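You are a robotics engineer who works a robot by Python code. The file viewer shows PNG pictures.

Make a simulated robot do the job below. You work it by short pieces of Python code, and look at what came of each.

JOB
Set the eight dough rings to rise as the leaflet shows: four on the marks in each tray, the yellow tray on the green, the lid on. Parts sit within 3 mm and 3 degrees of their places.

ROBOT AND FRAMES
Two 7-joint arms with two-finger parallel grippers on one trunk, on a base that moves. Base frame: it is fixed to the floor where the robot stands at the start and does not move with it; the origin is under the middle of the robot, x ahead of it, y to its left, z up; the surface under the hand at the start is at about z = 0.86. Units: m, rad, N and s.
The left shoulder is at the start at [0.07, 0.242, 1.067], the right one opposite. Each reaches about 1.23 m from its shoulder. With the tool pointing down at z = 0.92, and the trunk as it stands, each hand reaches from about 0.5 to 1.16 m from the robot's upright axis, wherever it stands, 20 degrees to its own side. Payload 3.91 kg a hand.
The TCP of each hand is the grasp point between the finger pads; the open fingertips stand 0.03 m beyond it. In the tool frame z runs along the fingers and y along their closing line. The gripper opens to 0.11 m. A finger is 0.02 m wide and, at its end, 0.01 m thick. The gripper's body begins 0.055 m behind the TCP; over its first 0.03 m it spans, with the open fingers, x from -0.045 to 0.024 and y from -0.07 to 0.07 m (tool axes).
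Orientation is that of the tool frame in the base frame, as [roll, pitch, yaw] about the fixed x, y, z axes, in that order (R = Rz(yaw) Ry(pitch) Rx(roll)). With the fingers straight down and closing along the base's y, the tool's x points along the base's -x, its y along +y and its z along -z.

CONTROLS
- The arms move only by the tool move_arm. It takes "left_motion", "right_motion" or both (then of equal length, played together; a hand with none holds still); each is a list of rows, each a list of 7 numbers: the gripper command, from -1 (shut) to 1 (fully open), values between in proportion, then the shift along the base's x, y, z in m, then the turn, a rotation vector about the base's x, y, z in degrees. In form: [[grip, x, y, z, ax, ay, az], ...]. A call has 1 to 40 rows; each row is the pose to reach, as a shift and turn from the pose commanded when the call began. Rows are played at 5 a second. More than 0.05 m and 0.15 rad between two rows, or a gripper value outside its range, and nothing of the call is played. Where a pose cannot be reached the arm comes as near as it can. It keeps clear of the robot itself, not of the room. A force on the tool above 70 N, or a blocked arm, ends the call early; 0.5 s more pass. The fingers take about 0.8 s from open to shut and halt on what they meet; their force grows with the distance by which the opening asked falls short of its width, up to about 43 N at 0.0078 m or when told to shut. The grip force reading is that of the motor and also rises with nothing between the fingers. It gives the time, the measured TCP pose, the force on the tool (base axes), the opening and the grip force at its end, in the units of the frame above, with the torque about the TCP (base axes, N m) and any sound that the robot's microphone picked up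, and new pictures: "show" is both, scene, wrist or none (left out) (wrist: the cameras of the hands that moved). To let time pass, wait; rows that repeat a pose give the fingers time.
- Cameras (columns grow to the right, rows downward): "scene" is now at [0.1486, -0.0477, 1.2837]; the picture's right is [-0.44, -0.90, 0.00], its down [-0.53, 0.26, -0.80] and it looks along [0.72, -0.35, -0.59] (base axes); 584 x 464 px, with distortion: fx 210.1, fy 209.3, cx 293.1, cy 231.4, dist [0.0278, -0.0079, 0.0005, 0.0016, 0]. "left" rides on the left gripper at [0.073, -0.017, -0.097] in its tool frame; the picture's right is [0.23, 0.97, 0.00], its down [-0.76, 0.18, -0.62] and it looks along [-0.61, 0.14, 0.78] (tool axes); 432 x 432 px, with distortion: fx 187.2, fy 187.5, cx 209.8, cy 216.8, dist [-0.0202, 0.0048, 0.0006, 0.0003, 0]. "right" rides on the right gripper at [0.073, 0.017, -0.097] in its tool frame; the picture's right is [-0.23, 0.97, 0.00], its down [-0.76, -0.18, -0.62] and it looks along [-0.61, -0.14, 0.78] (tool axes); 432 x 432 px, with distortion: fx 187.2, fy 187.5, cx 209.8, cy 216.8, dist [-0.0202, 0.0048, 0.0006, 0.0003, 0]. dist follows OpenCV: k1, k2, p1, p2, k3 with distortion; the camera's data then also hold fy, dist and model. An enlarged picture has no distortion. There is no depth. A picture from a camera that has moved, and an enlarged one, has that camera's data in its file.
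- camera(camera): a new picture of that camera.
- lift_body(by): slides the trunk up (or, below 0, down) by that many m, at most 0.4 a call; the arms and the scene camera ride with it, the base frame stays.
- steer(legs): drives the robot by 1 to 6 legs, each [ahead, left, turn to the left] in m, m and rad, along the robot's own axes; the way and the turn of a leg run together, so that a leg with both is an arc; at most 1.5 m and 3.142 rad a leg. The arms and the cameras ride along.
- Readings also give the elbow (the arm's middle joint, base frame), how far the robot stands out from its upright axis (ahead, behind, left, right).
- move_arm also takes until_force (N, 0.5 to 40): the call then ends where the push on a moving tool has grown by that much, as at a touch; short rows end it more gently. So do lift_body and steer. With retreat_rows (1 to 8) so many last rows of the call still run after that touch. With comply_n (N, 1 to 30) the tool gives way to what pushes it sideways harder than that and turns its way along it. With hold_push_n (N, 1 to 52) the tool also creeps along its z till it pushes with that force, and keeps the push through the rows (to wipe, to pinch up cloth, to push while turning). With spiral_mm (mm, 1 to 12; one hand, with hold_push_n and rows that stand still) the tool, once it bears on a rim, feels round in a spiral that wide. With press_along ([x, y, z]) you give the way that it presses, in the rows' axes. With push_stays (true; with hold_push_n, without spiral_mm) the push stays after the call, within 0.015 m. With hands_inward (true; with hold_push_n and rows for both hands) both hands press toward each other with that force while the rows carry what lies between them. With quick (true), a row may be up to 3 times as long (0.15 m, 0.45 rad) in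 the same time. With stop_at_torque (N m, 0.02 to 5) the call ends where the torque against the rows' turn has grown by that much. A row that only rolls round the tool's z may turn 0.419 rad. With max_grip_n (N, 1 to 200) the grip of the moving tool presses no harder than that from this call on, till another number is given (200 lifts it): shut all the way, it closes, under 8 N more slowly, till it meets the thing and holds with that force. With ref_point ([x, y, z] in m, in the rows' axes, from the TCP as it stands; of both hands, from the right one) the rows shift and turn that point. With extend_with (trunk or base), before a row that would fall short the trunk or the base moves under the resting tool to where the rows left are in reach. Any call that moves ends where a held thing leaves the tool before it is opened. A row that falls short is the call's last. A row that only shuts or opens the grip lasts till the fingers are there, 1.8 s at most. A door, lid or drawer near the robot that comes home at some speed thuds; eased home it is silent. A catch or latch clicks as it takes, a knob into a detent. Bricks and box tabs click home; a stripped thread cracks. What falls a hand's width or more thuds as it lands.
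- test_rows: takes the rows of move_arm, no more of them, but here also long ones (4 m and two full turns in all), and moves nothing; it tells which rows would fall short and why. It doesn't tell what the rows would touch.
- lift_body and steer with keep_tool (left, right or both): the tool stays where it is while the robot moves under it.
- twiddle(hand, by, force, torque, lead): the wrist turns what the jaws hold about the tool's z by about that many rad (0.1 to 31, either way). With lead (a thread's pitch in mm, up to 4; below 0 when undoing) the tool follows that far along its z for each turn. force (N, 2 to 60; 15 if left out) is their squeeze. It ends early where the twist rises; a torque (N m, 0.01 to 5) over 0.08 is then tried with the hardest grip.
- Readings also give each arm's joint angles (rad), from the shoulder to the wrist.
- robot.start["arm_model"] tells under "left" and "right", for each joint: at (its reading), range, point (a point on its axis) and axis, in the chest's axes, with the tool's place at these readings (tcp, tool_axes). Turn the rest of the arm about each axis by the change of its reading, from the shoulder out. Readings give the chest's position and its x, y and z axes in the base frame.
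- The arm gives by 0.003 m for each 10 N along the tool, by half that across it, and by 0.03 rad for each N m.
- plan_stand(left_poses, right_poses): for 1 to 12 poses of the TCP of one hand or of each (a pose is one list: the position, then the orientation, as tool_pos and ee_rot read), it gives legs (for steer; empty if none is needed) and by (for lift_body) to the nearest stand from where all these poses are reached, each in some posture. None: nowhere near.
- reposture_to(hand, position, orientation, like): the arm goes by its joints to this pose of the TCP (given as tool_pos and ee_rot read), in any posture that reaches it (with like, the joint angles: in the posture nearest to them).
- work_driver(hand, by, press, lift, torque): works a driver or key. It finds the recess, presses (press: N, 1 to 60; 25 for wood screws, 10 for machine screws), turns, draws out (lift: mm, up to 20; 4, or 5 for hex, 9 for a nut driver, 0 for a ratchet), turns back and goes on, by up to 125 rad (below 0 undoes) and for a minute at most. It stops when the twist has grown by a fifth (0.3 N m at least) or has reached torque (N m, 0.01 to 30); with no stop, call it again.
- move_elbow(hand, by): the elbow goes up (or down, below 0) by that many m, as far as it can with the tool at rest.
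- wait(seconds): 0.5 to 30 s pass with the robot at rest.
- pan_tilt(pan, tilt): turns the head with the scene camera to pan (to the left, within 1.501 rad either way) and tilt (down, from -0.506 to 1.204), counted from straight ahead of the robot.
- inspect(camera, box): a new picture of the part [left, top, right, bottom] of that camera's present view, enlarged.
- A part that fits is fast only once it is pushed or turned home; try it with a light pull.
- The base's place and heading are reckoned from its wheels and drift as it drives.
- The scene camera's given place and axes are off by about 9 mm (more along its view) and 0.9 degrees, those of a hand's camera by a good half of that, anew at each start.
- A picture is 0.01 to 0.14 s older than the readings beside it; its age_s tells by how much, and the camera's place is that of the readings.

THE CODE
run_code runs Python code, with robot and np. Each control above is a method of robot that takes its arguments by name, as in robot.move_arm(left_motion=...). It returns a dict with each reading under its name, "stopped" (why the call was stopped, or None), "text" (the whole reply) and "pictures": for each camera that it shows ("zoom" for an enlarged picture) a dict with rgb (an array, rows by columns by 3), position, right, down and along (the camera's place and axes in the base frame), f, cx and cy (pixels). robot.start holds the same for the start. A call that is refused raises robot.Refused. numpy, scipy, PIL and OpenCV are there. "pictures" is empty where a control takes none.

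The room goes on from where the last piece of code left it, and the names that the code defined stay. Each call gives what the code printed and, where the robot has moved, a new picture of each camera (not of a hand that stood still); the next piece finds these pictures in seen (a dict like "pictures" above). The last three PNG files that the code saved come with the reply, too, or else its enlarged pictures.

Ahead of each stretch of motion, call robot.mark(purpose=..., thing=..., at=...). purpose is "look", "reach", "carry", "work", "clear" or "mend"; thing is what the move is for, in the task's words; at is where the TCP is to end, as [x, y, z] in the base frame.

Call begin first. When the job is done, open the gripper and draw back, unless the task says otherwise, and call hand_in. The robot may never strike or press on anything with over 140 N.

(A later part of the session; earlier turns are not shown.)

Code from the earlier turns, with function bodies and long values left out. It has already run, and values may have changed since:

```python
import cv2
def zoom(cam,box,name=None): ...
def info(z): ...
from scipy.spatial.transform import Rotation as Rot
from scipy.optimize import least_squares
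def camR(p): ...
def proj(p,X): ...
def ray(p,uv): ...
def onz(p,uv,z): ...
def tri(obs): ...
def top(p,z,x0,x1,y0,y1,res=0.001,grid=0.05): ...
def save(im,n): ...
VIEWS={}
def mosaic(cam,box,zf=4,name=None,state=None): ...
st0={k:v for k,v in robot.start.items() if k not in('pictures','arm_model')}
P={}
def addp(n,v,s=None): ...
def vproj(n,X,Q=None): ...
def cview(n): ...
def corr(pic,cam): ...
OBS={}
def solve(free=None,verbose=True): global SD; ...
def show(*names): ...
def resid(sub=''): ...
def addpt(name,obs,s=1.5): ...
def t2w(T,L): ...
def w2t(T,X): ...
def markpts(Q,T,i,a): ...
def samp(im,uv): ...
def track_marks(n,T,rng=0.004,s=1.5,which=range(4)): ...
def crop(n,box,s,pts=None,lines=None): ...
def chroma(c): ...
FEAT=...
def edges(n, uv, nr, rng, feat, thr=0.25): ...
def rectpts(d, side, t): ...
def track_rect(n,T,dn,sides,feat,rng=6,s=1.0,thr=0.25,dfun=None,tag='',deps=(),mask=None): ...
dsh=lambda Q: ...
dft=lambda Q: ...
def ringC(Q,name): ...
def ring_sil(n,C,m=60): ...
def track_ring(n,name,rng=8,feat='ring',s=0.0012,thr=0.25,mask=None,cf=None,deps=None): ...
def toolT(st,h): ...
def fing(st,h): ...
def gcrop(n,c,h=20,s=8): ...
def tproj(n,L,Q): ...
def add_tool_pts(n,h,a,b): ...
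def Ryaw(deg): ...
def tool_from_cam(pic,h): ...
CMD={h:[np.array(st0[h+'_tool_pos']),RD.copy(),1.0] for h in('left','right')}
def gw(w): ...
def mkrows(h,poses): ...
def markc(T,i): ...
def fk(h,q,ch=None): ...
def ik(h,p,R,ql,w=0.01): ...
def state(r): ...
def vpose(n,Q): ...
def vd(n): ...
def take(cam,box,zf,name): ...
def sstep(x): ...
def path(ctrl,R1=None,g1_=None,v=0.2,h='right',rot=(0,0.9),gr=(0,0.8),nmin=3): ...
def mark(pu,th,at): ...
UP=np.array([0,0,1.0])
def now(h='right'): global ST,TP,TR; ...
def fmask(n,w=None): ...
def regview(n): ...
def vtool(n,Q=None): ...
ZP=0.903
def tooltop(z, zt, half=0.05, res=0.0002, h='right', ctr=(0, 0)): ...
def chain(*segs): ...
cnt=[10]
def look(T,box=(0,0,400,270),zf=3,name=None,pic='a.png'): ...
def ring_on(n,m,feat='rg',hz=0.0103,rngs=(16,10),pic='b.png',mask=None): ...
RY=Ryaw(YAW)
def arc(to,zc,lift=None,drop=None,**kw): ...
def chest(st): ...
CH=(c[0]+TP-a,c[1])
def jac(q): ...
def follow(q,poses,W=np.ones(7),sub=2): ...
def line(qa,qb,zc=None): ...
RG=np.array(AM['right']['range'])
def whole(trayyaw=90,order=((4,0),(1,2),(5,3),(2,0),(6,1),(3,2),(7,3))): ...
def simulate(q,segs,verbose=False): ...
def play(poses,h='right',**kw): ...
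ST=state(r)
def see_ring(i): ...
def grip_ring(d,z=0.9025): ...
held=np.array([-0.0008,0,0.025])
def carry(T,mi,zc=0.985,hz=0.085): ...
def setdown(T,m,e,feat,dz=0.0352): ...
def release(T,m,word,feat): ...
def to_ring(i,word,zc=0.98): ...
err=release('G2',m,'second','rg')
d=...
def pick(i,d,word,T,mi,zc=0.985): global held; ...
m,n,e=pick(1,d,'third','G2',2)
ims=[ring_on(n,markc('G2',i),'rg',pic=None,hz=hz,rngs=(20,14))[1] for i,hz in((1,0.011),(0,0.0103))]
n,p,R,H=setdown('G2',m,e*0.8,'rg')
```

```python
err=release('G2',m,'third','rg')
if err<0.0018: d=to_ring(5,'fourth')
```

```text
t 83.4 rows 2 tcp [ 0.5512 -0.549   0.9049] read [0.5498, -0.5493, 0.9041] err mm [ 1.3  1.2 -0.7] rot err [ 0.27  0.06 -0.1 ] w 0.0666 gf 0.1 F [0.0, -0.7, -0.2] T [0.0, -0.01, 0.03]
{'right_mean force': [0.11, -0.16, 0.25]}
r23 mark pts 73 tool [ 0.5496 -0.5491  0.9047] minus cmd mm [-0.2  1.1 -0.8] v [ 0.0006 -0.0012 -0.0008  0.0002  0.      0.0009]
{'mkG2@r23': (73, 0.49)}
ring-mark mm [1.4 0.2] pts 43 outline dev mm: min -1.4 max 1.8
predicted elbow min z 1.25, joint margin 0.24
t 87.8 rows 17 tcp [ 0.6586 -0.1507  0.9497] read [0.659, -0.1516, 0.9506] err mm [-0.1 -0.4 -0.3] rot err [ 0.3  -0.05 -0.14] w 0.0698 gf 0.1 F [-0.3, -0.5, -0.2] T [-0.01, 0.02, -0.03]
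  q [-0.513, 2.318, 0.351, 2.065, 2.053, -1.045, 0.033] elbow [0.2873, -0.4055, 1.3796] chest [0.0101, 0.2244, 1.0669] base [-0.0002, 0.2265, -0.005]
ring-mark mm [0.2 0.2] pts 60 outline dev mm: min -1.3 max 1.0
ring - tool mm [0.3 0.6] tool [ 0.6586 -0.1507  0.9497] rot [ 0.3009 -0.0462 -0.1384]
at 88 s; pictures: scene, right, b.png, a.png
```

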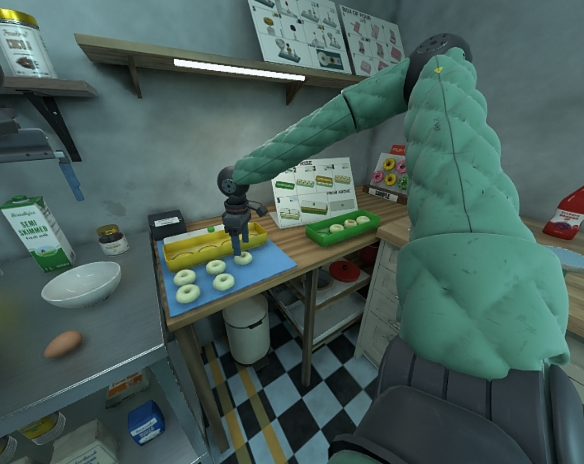

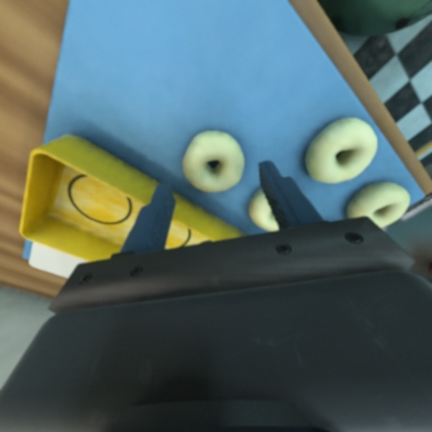

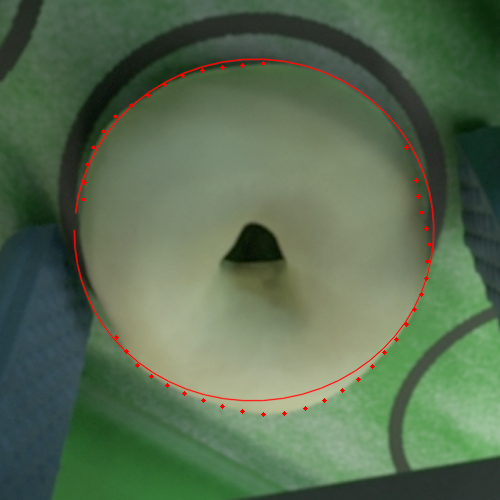

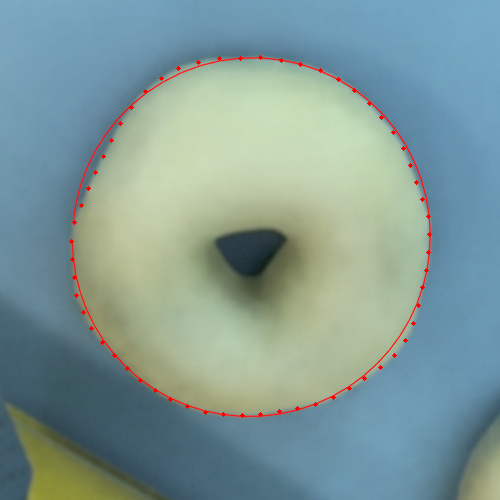

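```python
m,n,e=pick(5,d*0.7,'fourth','G2',3)
nh=n
ims=[ring_on(n,markc('G2',i),'rg',pic=None,hz=hz,rngs=(20,14))[1] for i,hz in((2,0.0103),(1,0.011))]; save(ims[0],'b.png')
```

```text
predicted elbow min z 1.36, joint margin 0.24
t 90.2 rows 7 tcp [ 0.6599 -0.1514  0.9037] read [0.6589, -0.151, 0.9022] err mm [ 1.  -1.5  0.7] rot err [ 0.18 -0.23 -0.17] w 0.0512 gf 1.1 F [-0.5, 0.9, 0.2] T [-0.04, 0.0, -0.06]
{'right_mean force': [-0.02, -0.04, 0.3]}
grip 0.0512 1.1
ring-mark mm [0.  1.3] pts 36 outline dev mm: min -0.9 max 2.1
held [-0.7  1.  24.9]
predicted elbow min z 1.25, joint margin 0.23
t 93.6 rows 14 tcp [ 0.5693 -0.4736  0.9552] read [0.5699, -0.4742, 0.9557] err mm [ 0.8  0.1 -0.1] rot err [ 0.14  0.13 -0.1 ] w 0.0509 gf 0.5 F [0.3, 0.7, -0.1] T [-0.04, 0.02, -0.01]
  q [0.154, 1.953, -0.311, 1.881, 1.892, -1.323, -0.476] elbow [0.0759, -0.5233, 1.2587] chest [0.0096, 0.2228, 1.0673] base [-0.0002, 0.2264, -0.005]
r26 mark pts 75 tool [ 0.5686 -0.474   0.9548] minus cmd mm [ 0.1 -0.3 -0.5] v [-0.0006 -0.0006 -0.0003  0.0003 -0.0005  0.0002]
{'mkG2@r26': (75, 0.63)}
ring - mark mm [ 1.6 -0.2 59.5]
ring-mark mm [-0.1  0.3] pts 60 outline dev mm: min -1.6 max 2.5
ring-mark mm [-0.3 -2.5] pts 27 outline dev mm: min -1.2 max 1.5
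at 94 s; pictures: scene, right, c.png, a.png, b.png
```

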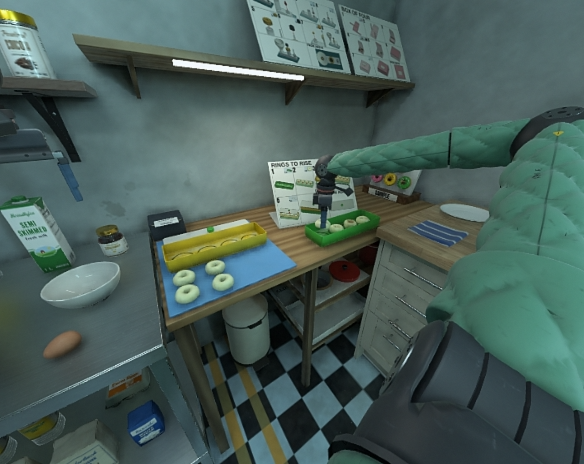

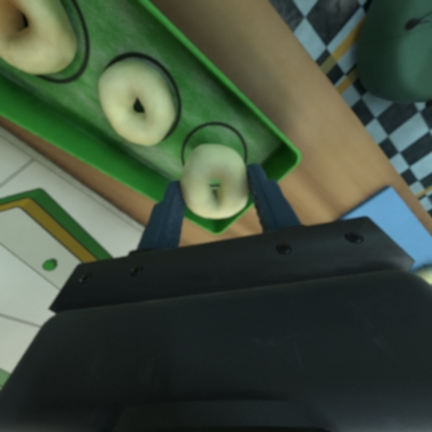

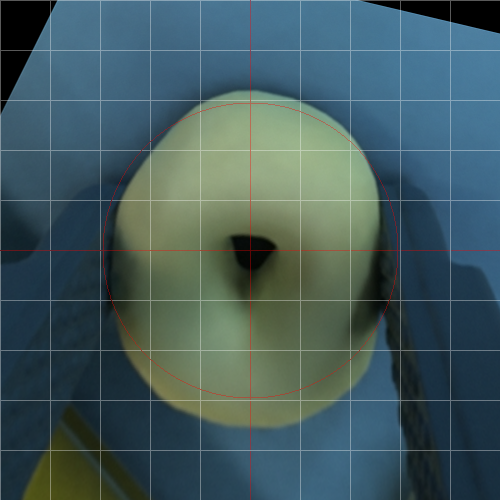

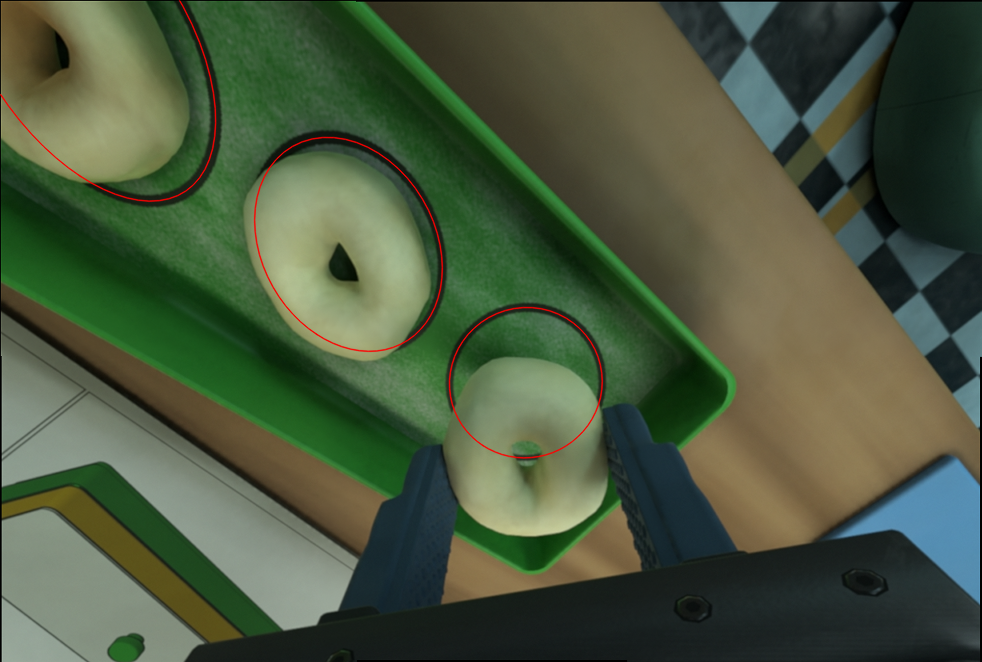

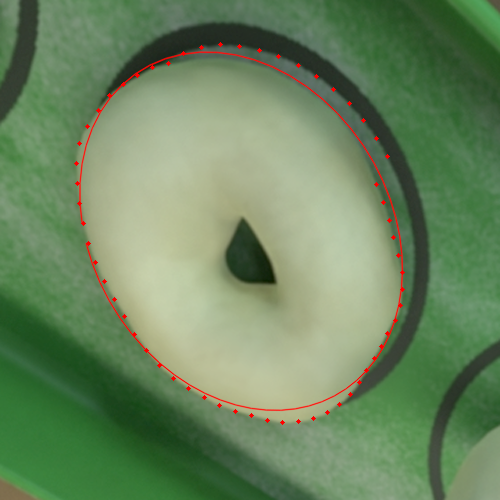

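```python
n,p,R,H=setdown('G2',m,e,'rg')
```

```text
t 94.9 rows 5 tcp [ 0.5681 -0.4735  0.9066] read [0.5688, -0.473, 0.9063] err mm [ 1.2 -0.1  1.1] rot err [ 0.16  0.06 -0.06] w 0.051 gf 1.0 F [-0.4, 0.1, 0.9] T [0.05, 0.0, -0.01]
r27 mark pts 48 tool [ 0.5679 -0.4738  0.9057] minus cmd mm [ 1.  -0.3  0.2] v [-0.0001 -0.0008  0.0005  0.0002 -0.0004  0.0008]
{'mkG2@r27': (48, 0.84)}
by tool [ 0.9 -0.  10.4]
ring-mark mm [0.9 0.6] pts 34 outline dev mm: min -0.7 max 2.5
at 95 s; pictures: scene, right, b.png
```

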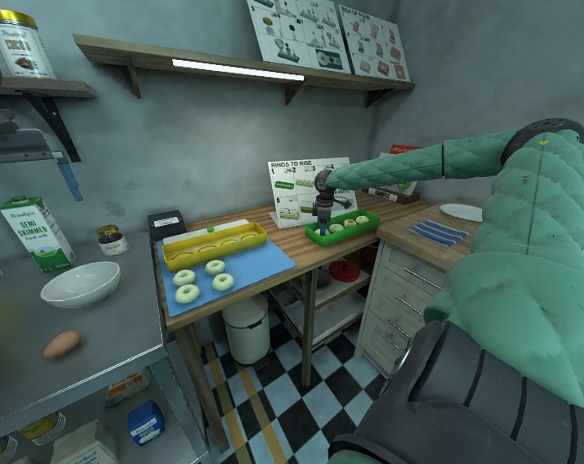

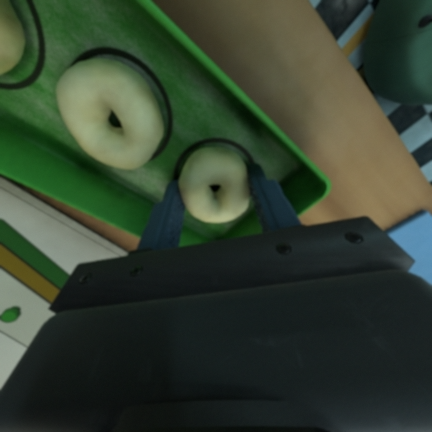

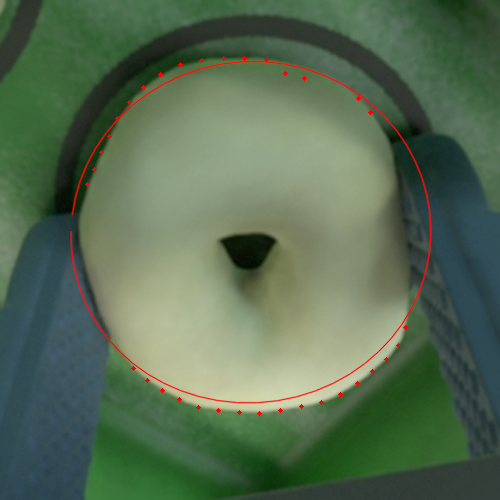

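```python
err=release('G2',m,'fourth','rg')
v=take('scene',[295,185,393,263],6,'s5')
for rng in(0.004,0.002): print(track_marks('s5','G2',rng,0.7),track_rect('s5','G2','td',[(0,-1,0.3),3],'G',5)); solve(['v_s5'])
def ringtop(n,m,hz=0.012):
    im=top(cview(n),m[2]+hz,m[0]-0.04,m[0]+0.04,m[1]-0.04,m[1]+0.04,0.00025,0)[:320,:320].copy(); im=(255*(im/255)**0.7).astype(np.uint8)
    cv2.circle(im,(160,160),int(0.0297/0.00025),(255,0,0),1); cv2.circle(im,(160,160),12,(255,0,0),1); cv2.putText(im,n,(3,12),0,0.45,(255,255,0),1); return im
M=[markc('G2',i) for i in range(4)]
save(np.vstack([np.hstack([ringtop(n,M[1]) for n in('r13','r21','r22','r23')]),np.hstack([ringtop('r18',M[0]),ringtop('r23',M[2]),ringtop('r26',M[2]),ringtop('r28',M[3])])]),'a.png')
FEAT['rc']=lambda c:(c[...,0]+3)/(c[...,1]+6)*2+np.log(c[...,0]+10)*0.15
for i,vs in((0,['r18','r21','s5']),(1,['r13','r21','r22','r23','r26','s5']),(2,['r23','r26','r27','r28','s5']),(3,['r28'])):
    addp('H',M[i]+UP*0.011,[.02,.02,.002])
    for rng in(18,12):
        ks=[track_ring(n,'H',rng if n[0]=='r' else rng/3,feat='rc',mask=fmask(n) if n[0]=='r' else (lambda uv:uv[:,1]<vproj('s5',P['H'])[0,1]+8),deps=['H'],thr=0.15,s=0.002) for n in vs]; solve(['H'])
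    print(i,ks,((P['H']-M[i])*1e3).round(1),(SD['H']*1e3).round(1))
    for n in vs: OBS.pop('H@'+n,None)
save(crop('s5',[40,130,520,380],3,lines=[ring_sil('s5',M[i]+UP*0.0103)[0] for i in range(4)]),'c.png')
```

```text
t 95.9 rows 2 tcp [ 0.5674 -0.4728  0.906 ] read [0.5683, -0.4741, 0.9064] err mm [0.5 0.7 0.5] rot err [-0.11 -0.16 -0.2 ] w 0.0671 gf 0.0 F [-0.4, 0.1, 0.4] T [-0.01, 0.02, 0.01]
{'right_mean force': [-0.06, 0.26, 0.24]}
r28 mark pts 60 tool [ 0.5671 -0.4735  0.9054] minus cmd mm [ 0.2  0.  -0.2] v [-0.0005 -0.0008  0.0001  0.0004  0.0001 -0.0005]
{'mkG2@r28': (60, 0.8)}
ring-mark mm [1.3 0.2] pts 48 outline dev mm: min -1.9 max 2.2
15 30
15 30
0 [36, 27, 34] [-0.1 -0.7 11.2] [0.4 0.4 0.5]
1 [45, 54, 51, 51, 27, 35] [ 0.  -1.6 11.8] [0.2 0.2 0.4]
2 [39, 57, 53, 54, 35] [ 0.5  0.5 11.8] [0.3 0.2 0.4]
3 [51] [ 0.8 -0.1 11.4] [0.7 0.5 1.1]
at 96 s; pictures: scene, right, b.png, a.png, c.png
```

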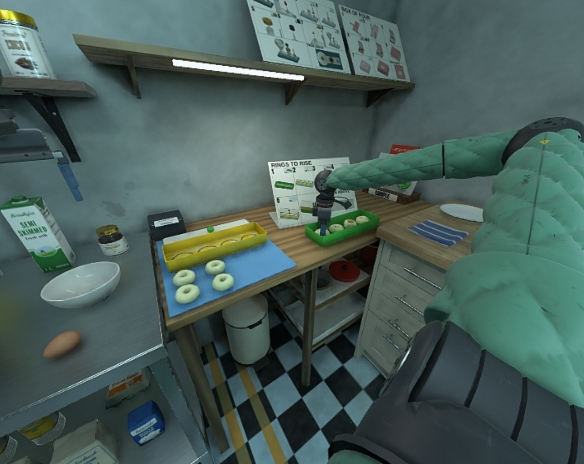

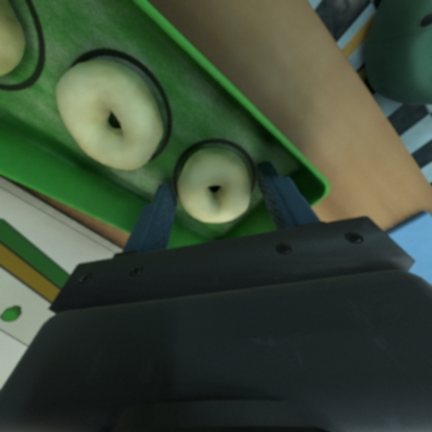

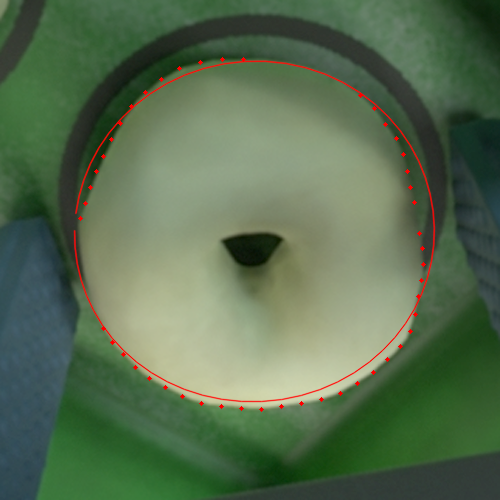

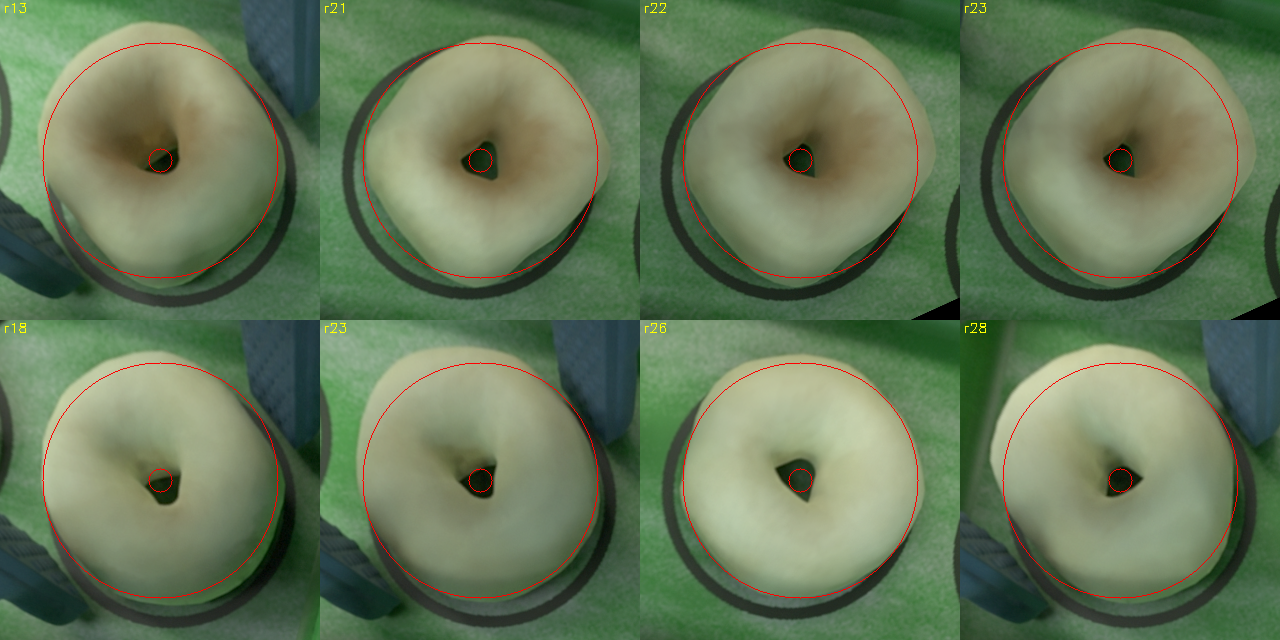

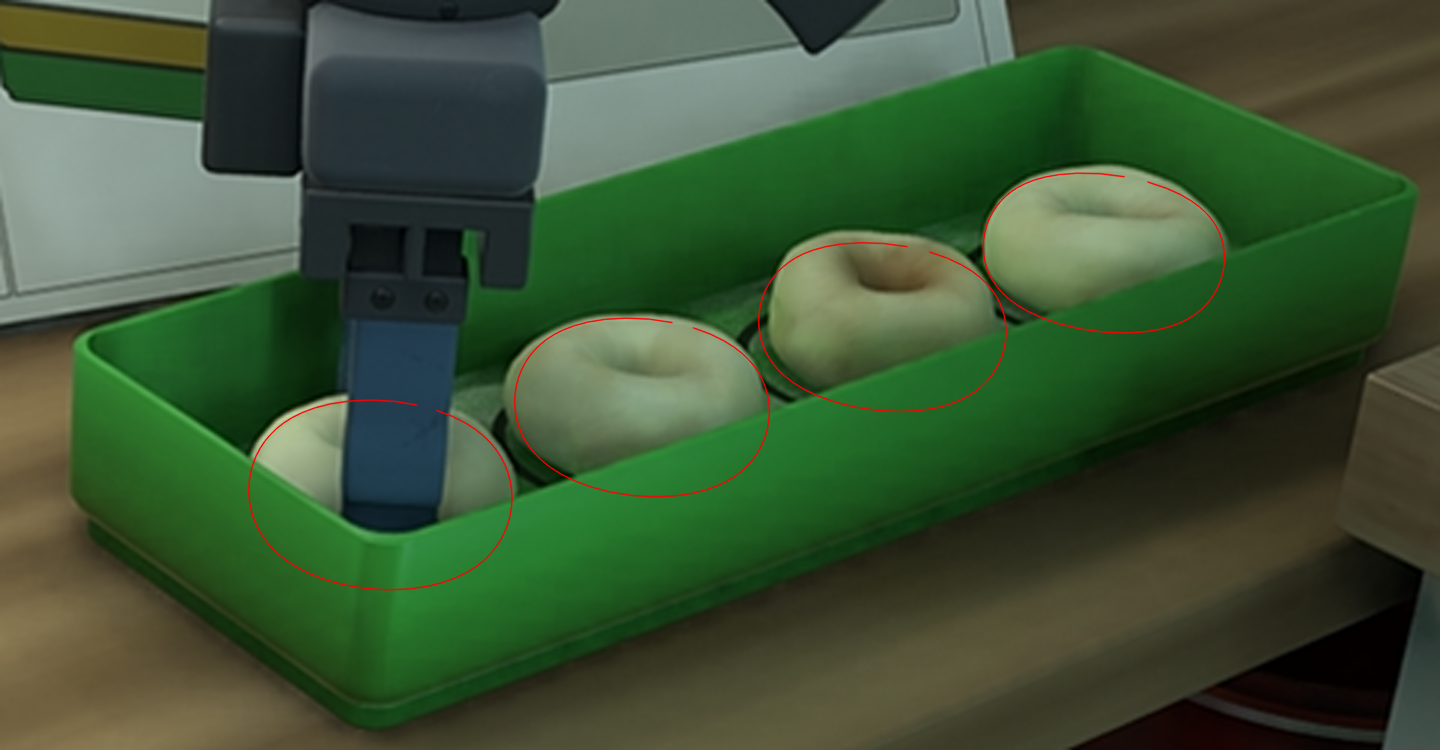

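```python
RT=Ryaw(np.degrees(P['Y'][3])+90); gp=t2w(P['Y'],[-0.0563,0,0.0385])[0]
mark('reach','yellow tray',gp)
r=play(arc(gp+UP*0.045,0.99,lift=CMD['right'][0][2]+0.015,R1=RT,g1_=gw(0.03),gr=(0.33,0.85),rot=(0.28,1.0),v=0.2))
n,p,R=look('Y'); print('tool in tray',w2t(P['Y'],p),'rot',np.degrees(Rot.from_matrix(R@RT.T).as_rotvec()))
```

```text
predicted elbow min z 1.24, joint margin 0.20
t 100.0 rows 18 tcp [ 0.7216 -0.1166  0.9629] read [0.7205, -0.118, 0.9624] err mm [0.9 1.4 1. ] rot err [-0.01  0.28  0.27] w 0.0287 gf 0.0 F [-0.9, 0.5, -0.5] T [-0.04, 0.0, 0.0]
  q [-0.691, 2.327, 0.578, 1.929, 2.033, -1.161, -0.639] elbow [0.3419, -0.3978, 1.344] chest [0.012, 0.2238, 1.0658] base [-0.0002, 0.2264, -0.005]
r29 mark pts 110 tool [ 0.7208 -0.1181  0.9628] minus cmd mm [ 0.  -0.1  0.9] v [ 0.0001 -0.0013 -0.001   0.0004 -0.      0.0001]
{'mkY@r29': (110, 0.12)}
tool in tray [[-0.0563 -0.0001  0.0844]] rot [-0.0277  0.2935  0.2686]
at 100 s; pictures: scene, right, a.png
```

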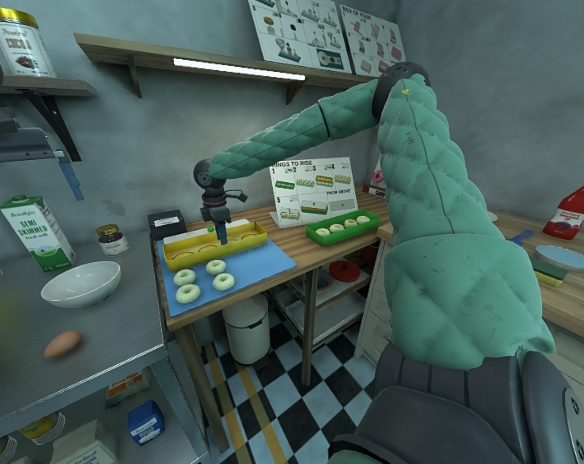

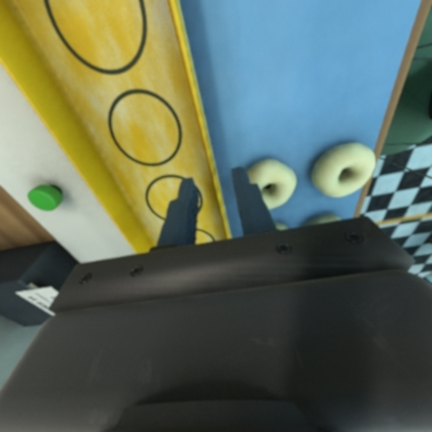

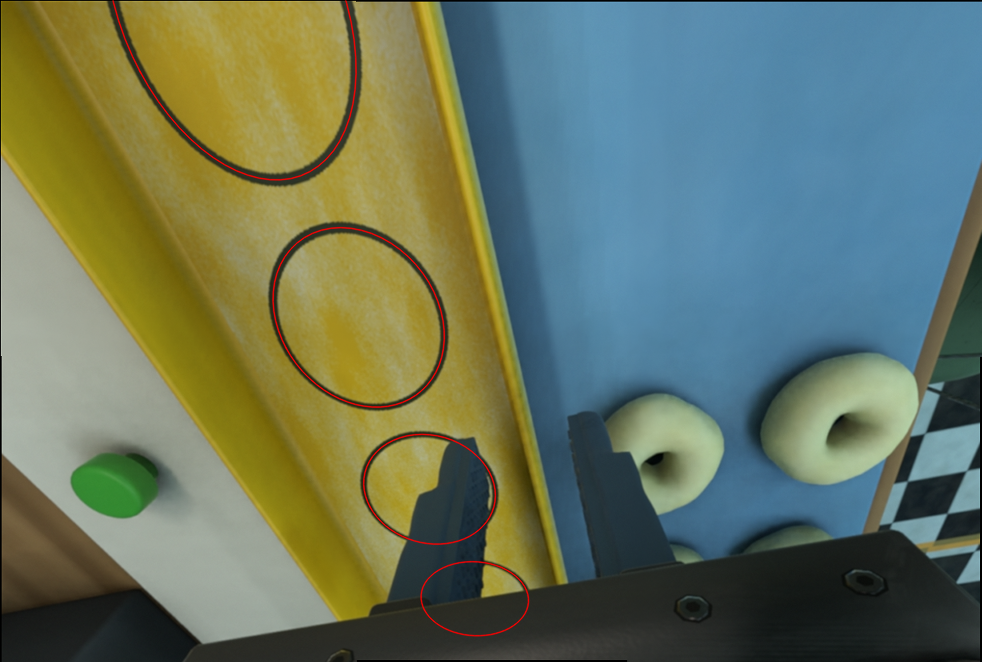

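```python
def TR_(T): return Rot.from_euler('ZYX',[T[3],T[4],T[5]]).as_matrix() if len(T)==6 else np.array([[np.cos(T[3]),-np.sin(T[3]),0],[np.sin(T[3]),np.cos(T[3]),0],[0,0,1]])
def t2w(T,L): return np.asarray(L,float).reshape(-1,3)@TR_(T).T+T[:3]
def w2t(T,X): return (np.asarray(X,float).reshape(-1,3)-T[:3])@TR_(T)
g0=gp-UP*0.001
r=play(path([g0],v=0.1)+[(g0,RT,gw(0.014)),(g0,RT,-1),(g0,RT,-1)],quiet=True)
assert ST['right_finger_force']>20
mark('carry','yellow tray',t2w(P['G2'],[-0.0563,0,0.0755])[0])
r=play(path([g0+UP*0.05],v=0.075),quiet=True)
def takeS(box,T=None):
    cnt[0]+=1; n='s%d'%cnt[0]; take('scene',box,6,n); return n
def takeR(box=(0,0,400,270)):
    cnt[0]+=1; n='r%d'%cnt[0]; take('right',list(box),3,n); return n
nr_=takeR(); ns=takeS([150,180,390,310])
addp('Yh',np.r_[P['Y'][:3]+UP*0.05,P['Y'][3],0,0],[.02]*3+[.1]*3)
for rng in(0.006,0.003,0.002): print(track_marks(nr_,'Yh',rng,1.0)); solve(['Yh'])
show('Yh'); resid('Yh'); p,R=vtool(nr_); print('tool in tray',w2t(P['Yh'],p),'angles deg',np.degrees(P['Yh'][3:]))
def rectline(T,d): return t2w(P[T],[[d[0],d[1],d[2]],[d[0],-d[1],d[2]],[-d[0],-d[1],d[2]],[-d[0],d[1],d[2]],[d[0],d[1],d[2]]])
def full(n,s=1,**kw): return crop(n,[0,0,VIEWS[n]['rgb'].shape[1],VIEWS[n]['rgb'].shape[0]],s,**kw)
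save(full(ns,lines=[vproj(ns,rectline(T,P['td'])) for T in('Yh','G2')]),'a.png')
```

```text
predicted elbow min z 1.32, joint margin 0.23
t 102.3 rows 7 tcp [ 0.7186 -0.1193  0.9158] read [0.7199, -0.1181, 0.9169] err mm [-2.2 -1.3 -0.1] rot err [0.06 0.06 0.19] w 0.0025 gf 43.2 F [-1.0, -1.1, 3.1] T [-0.75, 0.02, -0.1]
{'right_mean force': [0.28, 0.01, 1.69]}
t 104.0 rows 6 tcp [ 0.7173 -0.1184  0.9658] read [0.7201, -0.1178, 0.9656] err mm [-3.4 -0.4 -0.2] rot err [ 0.22 -0.02  0.19] w 0.0025 gf 43.1 F [0.6, 0.4, -2.0] T [0.02, 0.08, 0.0]
95
96
96
Yh [0.7722, -0.1296, 0.9276, -0.2131, 0.0015, 0.0024] +- [0.0001, 0.0, 0.0001, 0.0013, 0.003, 0.0024]
{'mkYh@r30': (96, 0.14)}
tool in tray [[-0.0561 -0.0006  0.0381]] angles deg [-12.2095   0.0838   0.1366]
at 104 s; pictures: scene, right, a.png
```

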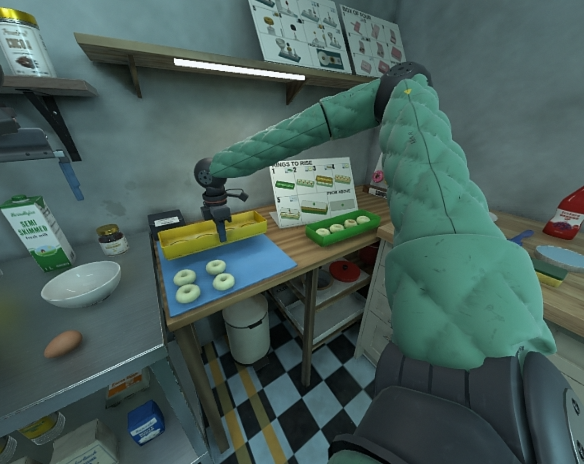

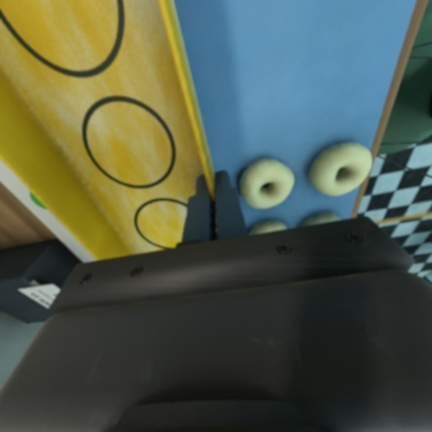

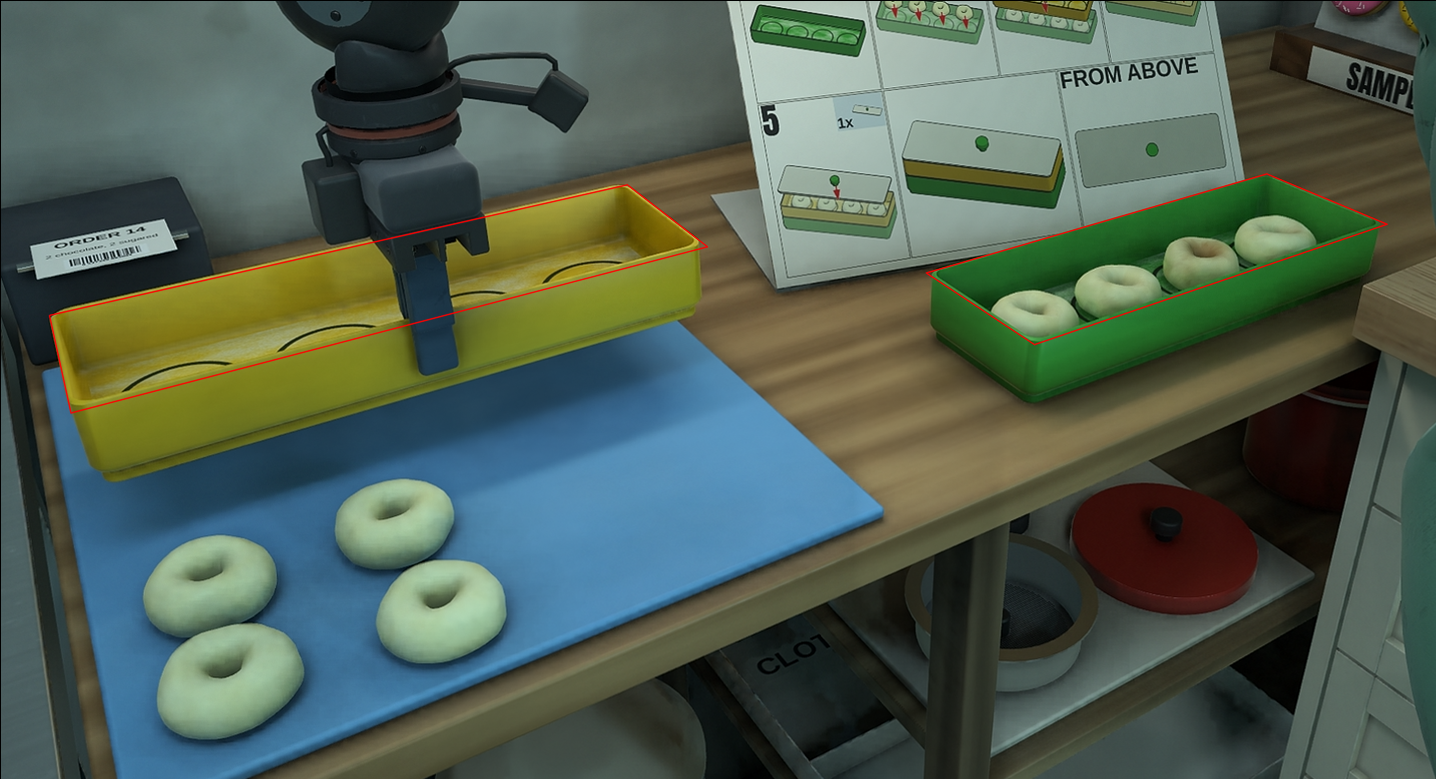

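```python
for k in('H','H0'): P.pop(k,None)
for rng in(8,4):
    print(track_rect(ns,'G2','td',[0,3],'G',rng),track_rect(ns,'G2','tft',[1],'G',rng,dfun=dft,deps=['td']),[track_ring(ns,'R%d'%i,6) for i in(2,3,6,7)],track_marks(ns,'Yh',rng*0.0006,0.7),track_rect(ns,'Yh','td',[(0,-1,-0.4),(0,0.2,1),3],'Y',rng),track_rect(nr_,'Yh','td',[(0,-0.4,0.6)],'Y',rng,1.5))
    solve(['Yh','v_'+ns,'v_'+nr_])
print([track_ring(nr_,'R%d'%i,12,mask=fmask(nr_)) for i in(2,6)])
solve(); show('Yh','G2','G','Y','m_right','m_scene','td','v_'+ns,'v_'+nr_); resid('@'+ns); resid('@'+nr_)
p,R=vtool(nr_); inhand=(w2t(P['Yh'],p)[0],TR_(P['Yh']).T@R); print(inhand[0],np.degrees(Rot.from_matrix(inhand[1]@Ryaw(90).T).as_rotvec()))
hv=t2w(P['G2'],inhand[0]+[0,0,0.0565])[0]; RT2=Ryaw(np.degrees(P['G2'][3])+90+np.degrees(Rot.from_matrix(inhand[1]@Ryaw(90).T).as_rotvec())[2])
c=CMD['right'][0]; nl2=np.array([0.907,-0.421,0])
ps=path([np.r_[c[:2],0.985]-nl2*0.03,np.r_[(c*0.6+hv*0.4)[:2],0.995]-nl2*0.04,np.r_[hv[:2],0.992],hv],RT2,v=0.18)
r=play(ps)
nr_=takeR(); ns=takeS([160,180,400,310])
addp('Yh2',np.r_[P['G2'][:3]+UP*0.0565,P['G2'][3],0,0],[.02]*3+[.1]*3)
for rng in(0.006,0.003,0.002): print(track_marks(nr_,'Yh2',rng,1.0)); solve(['Yh2'])
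save(full(ns,lines=[vproj(ns,rectline(T,P['td'])) for T in('Yh2','G2')]),'a.png')
save(full(nr_,lines=[vproj(nr_,t2w(P[T],[[-0.0577,-0.1,0.0378],[-0.0577,0.17,0.0378]])) for T in('Yh2','G2')]),'b.png')
```

```text
42 30 [60, 60, 55, 52] 46 32 7
42 30 [60, 60, 57, 52] 53 32 7
[55, 49]
Yh [0.7739, -0.1289, 0.9278, -0.2102, -0.0059, 0.0043] +- [0.0005, 0.0004, 0.001, 0.0017, 0.003, 0.0011]
G2 [0.5403, -0.59, 0.8702, -0.231] +- [0.0003, 0.0003, 0.001, 0.001]
G [0.5371, -0.4969, 0.8703, -0.215] +- [0.0004, 0.0004, 0.001, 0.0009]
Y [0.7758, -0.1298, 0.8783, -0.2146] +- [0.0004, 0.0004, 0.001, 0.0009]
m_right [-0.0041, 0.0057, -0.0032, -0.0009, 0.0025, 0.0031] +- [0.0001, 0.0006, 0.0008, 0.0008, 0.0008, 0.0008]
m_scene [-0.0006, -0.0006, -0.0029, 0.0107, 0.0019, -0.002] +- [0.0007, 0.001, 0.0008, 0.001, 0.0009, 0.0008]
td [0.0577, 0.1701, 0.0379] +- [0.0001, 0.0002, 0.0001]
v_s31 [0.0, -0.0004, 0.0003, -0.0006, -0.0001, -0.0006] +- [0.0007, 0.0007, 0.0005, 0.001, 0.0009, 0.0008]
v_r30 [-0.0011, 0.001, 0.0005, -0.0004, -0.0009, -0.0016] +- [0.0005, 0.0004, 0.0004, 0.0012, 0.0013, 0.0011]
{'tdG2@s31': (42, 0.65), 'tftG2@s31': (30, 0.39), 'R2@s31': (60, 0.43), 'R3@s31': (60, 0.45), 'R6@s31': (57, 0.35), 'R7@s31': (52, 0.37), 'mkYh@s31': (53, 0.44), 'tdYh@s31': (32, 1.68)}
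{'mkYh@r30': (96, 0.23), 'tdYh@r30': (7, 0.47), 'R2@r30': (55, 0.53), 'R6@r30': (49, 0.52)}
[-0.0559 -0.0005  0.0385] [-0.0346  0.2647 -0.0765]
predicted elbow min z 0.87, joint margin -0.21
Traceback (most recent call last):
  File "code48", line 12, in <module>
    r=play(ps)
  File "code35", line 6, in play
    print('predicted elbow min z %.2f, joint margin %.2f'%(E[:,2].min(),mg)); assert E[:,2].min()>1.1,'elbow would sink'
                                                                                     ^^^^^^^^^^^^^^^^
AssertionError: elbow would sink
at 104 s; pictures: none, as the robot has not moved
```

```python
def follow(q,poses,W=None,sub=2):
    q=q.copy(); out=[]
    for p,R,*_ in poses:
        for k in range(sub+1):
            a,b,J=jac(q); e=np.r_[p-a,Rot.from_matrix(R@b.T).as_rotvec()]/max(1,sub-k); fr=np.ones(7,bool); dq=np.zeros(7)
            for it in range(3):
                Jf=J[:,fr]; dq[fr]=Jf.T@np.linalg.solve(Jf@Jf.T+1e-6*np.eye(6),e-J[:,~fr]@dq[~fr])
                qc=np.clip(q+dq,RG[:,0]+0.01,RG[:,1]-0.01); bad=np.abs(qc-q-dq)>1e-9
                if not bad.any(): break
                dq[bad]=(qc-q)[bad]; fr&=~bad
            q+=dq
        out.append(q.copy())
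    return np.array(out)
def rest_job(first,order=((2,0),(6,1),(3,2),(7,3))):
    sv=list(CMD['right']); segs=[]
    def add(nm,ps): segs.append((nm,ps)); CMD['right']=list(ps[-1])
    add('Yput',first)
    for ri,mi in order:
        add('R%d'%ri,arc(np.r_[P['R%d'%ri],ZP],1.01,R1=RY,rot=(0.2,0.95))); add('m%d'%mi,arc(markc('G2',mi)+[0,0,0.074],1.02))
    add('Lgrip',arc(P['L'][:3]+[0,0,0.04],1.02)); add('Lput',arc(P['G2'][:3]+[0,0,0.12],1.03)); CMD['right']=sv; return segs
segs=rest_job(ps); qc=np.array(ST['right_joint angles']); a0,b0,E0=fk('right',qc); print(qc,E0[3])
for dz in(0.04,0.07,0.1,0.12):
    def f(q):
        a,b,E=fk('right',q); return np.r_[(a-a0)*3,Rot.from_matrix(b@b0.T).as_rotvec(),E[3,2]-E0[3,2]-dz]
    q=least_squares(f,qc).x; print(dz,q.round(2),*simulate(q,segs))
```

```text
[-0.684  2.32   0.579  1.934  2.033 -1.162 -0.637] [ 0.348  -0.4022  1.3378]
0.04 [-0.62  2.41  0.45  1.93  2.12 -1.07 -0.69] [1.26 1.27 1.23 1.23 1.21 1.21 0.95 0.96 0.98 0.98 0.98] 0.01
0.07 [-0.57  2.48  0.36  1.93  2.21 -1.   -0.75] [1.31 1.31 1.24 1.24 1.24 1.24 0.95 0.96 0.98 0.98 0.98] 0.01
0.1 [-0.54  2.57  0.27  1.93  2.31 -0.92 -0.83] [1.34 1.34 1.24 1.24 1.24 1.24 0.95 0.96 0.98 0.98 0.98] 0.01
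0.12 [-0.52  2.64  0.21  1.93  2.4  -0.87 -0.9 ] [1.34 1.34 1.24 1.24 1.24 1.24 0.95 0.96 0.98 0.98 0.98] 0.01
at 104 s; pictures: none, as the robot has not moved
```

```python
CH0=(CH[0].copy(),CH[1].copy())
def raise_el(q,dz):
    a0,b0,E0=fk('right',q)
    def f(x):
        a,b,E=fk('right',x); return np.r_[(a-a0)*3,Rot.from_matrix(b@b0.T).as_rotvec(),E[3,2]-E0[3,2]-dz]
    return least_squares(f,q).x
simulate(raise_el(qc,0.07),segs,True)
for lift in(0.12,0.25):
    CH=CH0; q=follow(qc,[(a0-UP*lift*s,b0) for s in np.linspace(0.1,1,10)])[-1]; CH=(CH0[0]+UP*lift,CH0[1])
    for dz in(0,0.05): q2=raise_el(q,dz); print(lift,dz,q2.round(2),*simulate(q2,segs))
CH=CH0
for order in(((2,0),(6,1),(7,2),(3,3)),((6,0),(2,1),(7,2),(3,3))): print(order,*simulate(raise_el(qc,0.07),rest_job(ps,order)))
```

```text
Yput [ 0.37  2.1  -0.68  1.82  2.01 -1.22 -1.44] elbow [ 0.02 -0.5   1.31] min z 1.31 margin 0.08
R2 [-0.54  2.56  0.32  2.24  2.08 -0.78  0.24] elbow [ 0.35 -0.31  1.43] min z 1.31 margin 0.01
m0 [ 0.3   1.95 -0.61  1.49  1.96 -1.32 -0.96] elbow [ 0.06 -0.53  1.24] min z 1.24 margin 0.01
R6 [-0.65  2.51  0.4   2.06  2.09 -0.88  0.15] elbow [ 0.38 -0.33  1.4 ] min z 1.24 margin 0.05
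m1 [ 0.35  1.94 -0.58  1.65  1.9  -1.34 -0.79] elbow [ 0.05 -0.53  1.24] min z 1.24 margin 0.05
R3 [-0.73  2.56  0.61  2.17  2.   -0.92  0.44] elbow [ 0.41 -0.3   1.38] min z 1.24 margin 0.01
m2 [-0.25  1.34  0.62  1.78  1.41 -1.95 -0.58] elbow [ 0.08 -0.55  0.95] min z 0.95 margin 0.01
R7 [-0.85  2.5   0.7   2.01  1.97 -1.04  0.35] elbow [ 0.44 -0.33  1.34] min z 0.96 margin 0.02
m3 [-0.18  1.4   0.47  1.89  1.49 -1.89 -0.41] elbow [ 0.1  -0.55  0.98] min z 0.98 margin 0.07
Lgrip [-0.98  2.48  0.66  1.43  2.13 -1.18 -0.22] elbow [ 0.46 -0.33  1.28] min z 0.98 margin 0.08
Lput [-0.34  1.39  0.75  1.7   1.44 -1.98 -0.65] elbow [ 0.08 -0.56  0.98] min z 0.98 margin 0.01
0.12 0 [-0.84  2.34  0.53  1.95  1.91 -0.99 -0.58] [1.25 1.24 1.1  1.1  1.09 1.1  1.1  1.1  1.12 1.12 1.04] 0.01
0.12 0.05 [-0.76  2.46  0.38  1.95  2.04 -0.86 -0.65] [1.41 1.41 1.33 1.33 1.33 1.33 1.   0.95 0.95 0.99 1.  ] 0.01
0.25 0 [-1.03  2.39  0.49  1.9   1.79 -0.82 -0.51] [1.43 1.45 1.38 0.98 0.98 0.97 0.97 0.97 0.97 1.03 1.03] 0.01
0.25 0.05 [-0.95  2.53  0.32  1.9   1.94 -0.66 -0.58] [1.51 1.51 1.4  1.4  1.4  1.41 1.13 0.97 0.97 1.03 1.03] 0.01
((2, 0), (6, 1), (7, 2), (3, 3)) [1.31 1.31 1.24 1.24 1.24 1.24 0.95 0.95 0.98 0.98 0.98] 0.01
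((6, 0), (2, 1), (7, 2), (3, 3)) [1.31 1.31 1.24 1.24 1.24 1.24 0.95 0.95 0.98 0.98 0.98] 0.01
at 104 s; pictures: none, as the robot has not moved
```

```python
r=robot.move_elbow(hand='right',by=0.07); ST=state(r); print(r['stopped'],r['right_joint angles'],r['right_elbow'],r['right_tool_pos'],r['right_ee_rot'],CMD['right'][0])
r=play(ps)
nr_=takeR(); ns=takeS([160,180,400,310])
addp('Yh2',np.r_[P['G2'][:3]+UP*0.0565,P['G2'][3],0,0],[.02]*3+[.1]*3)
for rng in(0.006,0.003,0.002): print(track_marks(nr_,'Yh2',rng,1.0)); solve(['Yh2'])
show('Yh2','G2')
save(crop(ns,[830,60,1400,430],2.5),'a.png')
save(full(nr_,lines=[vproj(nr_,t2w(P[T],[[-0.0577,-0.1,0.0378],[-0.0577,0.17,0.0378]])) for T in('G2',)]),'b.png')
```

```text
None [-0.581, 2.463, 0.382, 1.934, 2.189, -1.009, -0.738] [0.3357, -0.3458, 1.4065] [0.7201, -0.1203, 0.965] [3.141, 0.005, -1.785] [ 0.7207 -0.118   0.966 ]
predicted elbow min z 1.31, joint margin 0.10
t 110.2 rows 23 tcp [ 0.4857 -0.5775  0.9662] read [0.4859, -0.5783, 0.965] err mm [-0.1  0.1  1. ] rot err [0.08 0.16 0.24] w 0.0025 gf 42.8 F [-0.3, 0.0, -2.9] T [0.03, 0.1, 0.01]
  q [0.497, 2.021, -0.7, 1.82, 1.918, -1.33, -1.395] elbow [-0.0077, -0.5116, 1.2686] chest [0.0086, 0.222, 1.0662] base [-0.0002, 0.2264, -0.005]
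94
95
96
Yh2 [0.5403, -0.5896, 0.9278, -0.2281, 0.0033, -0.0005] +- [0.0001, 0.0, 0.0001, 0.0013, 0.003, 0.0024]
G2 [0.5403, -0.59, 0.8702, -0.231] +- [0.0, -0.0, 0.0, -0.0]
at 110 s; pictures: scene, right, a.png, b.png
```

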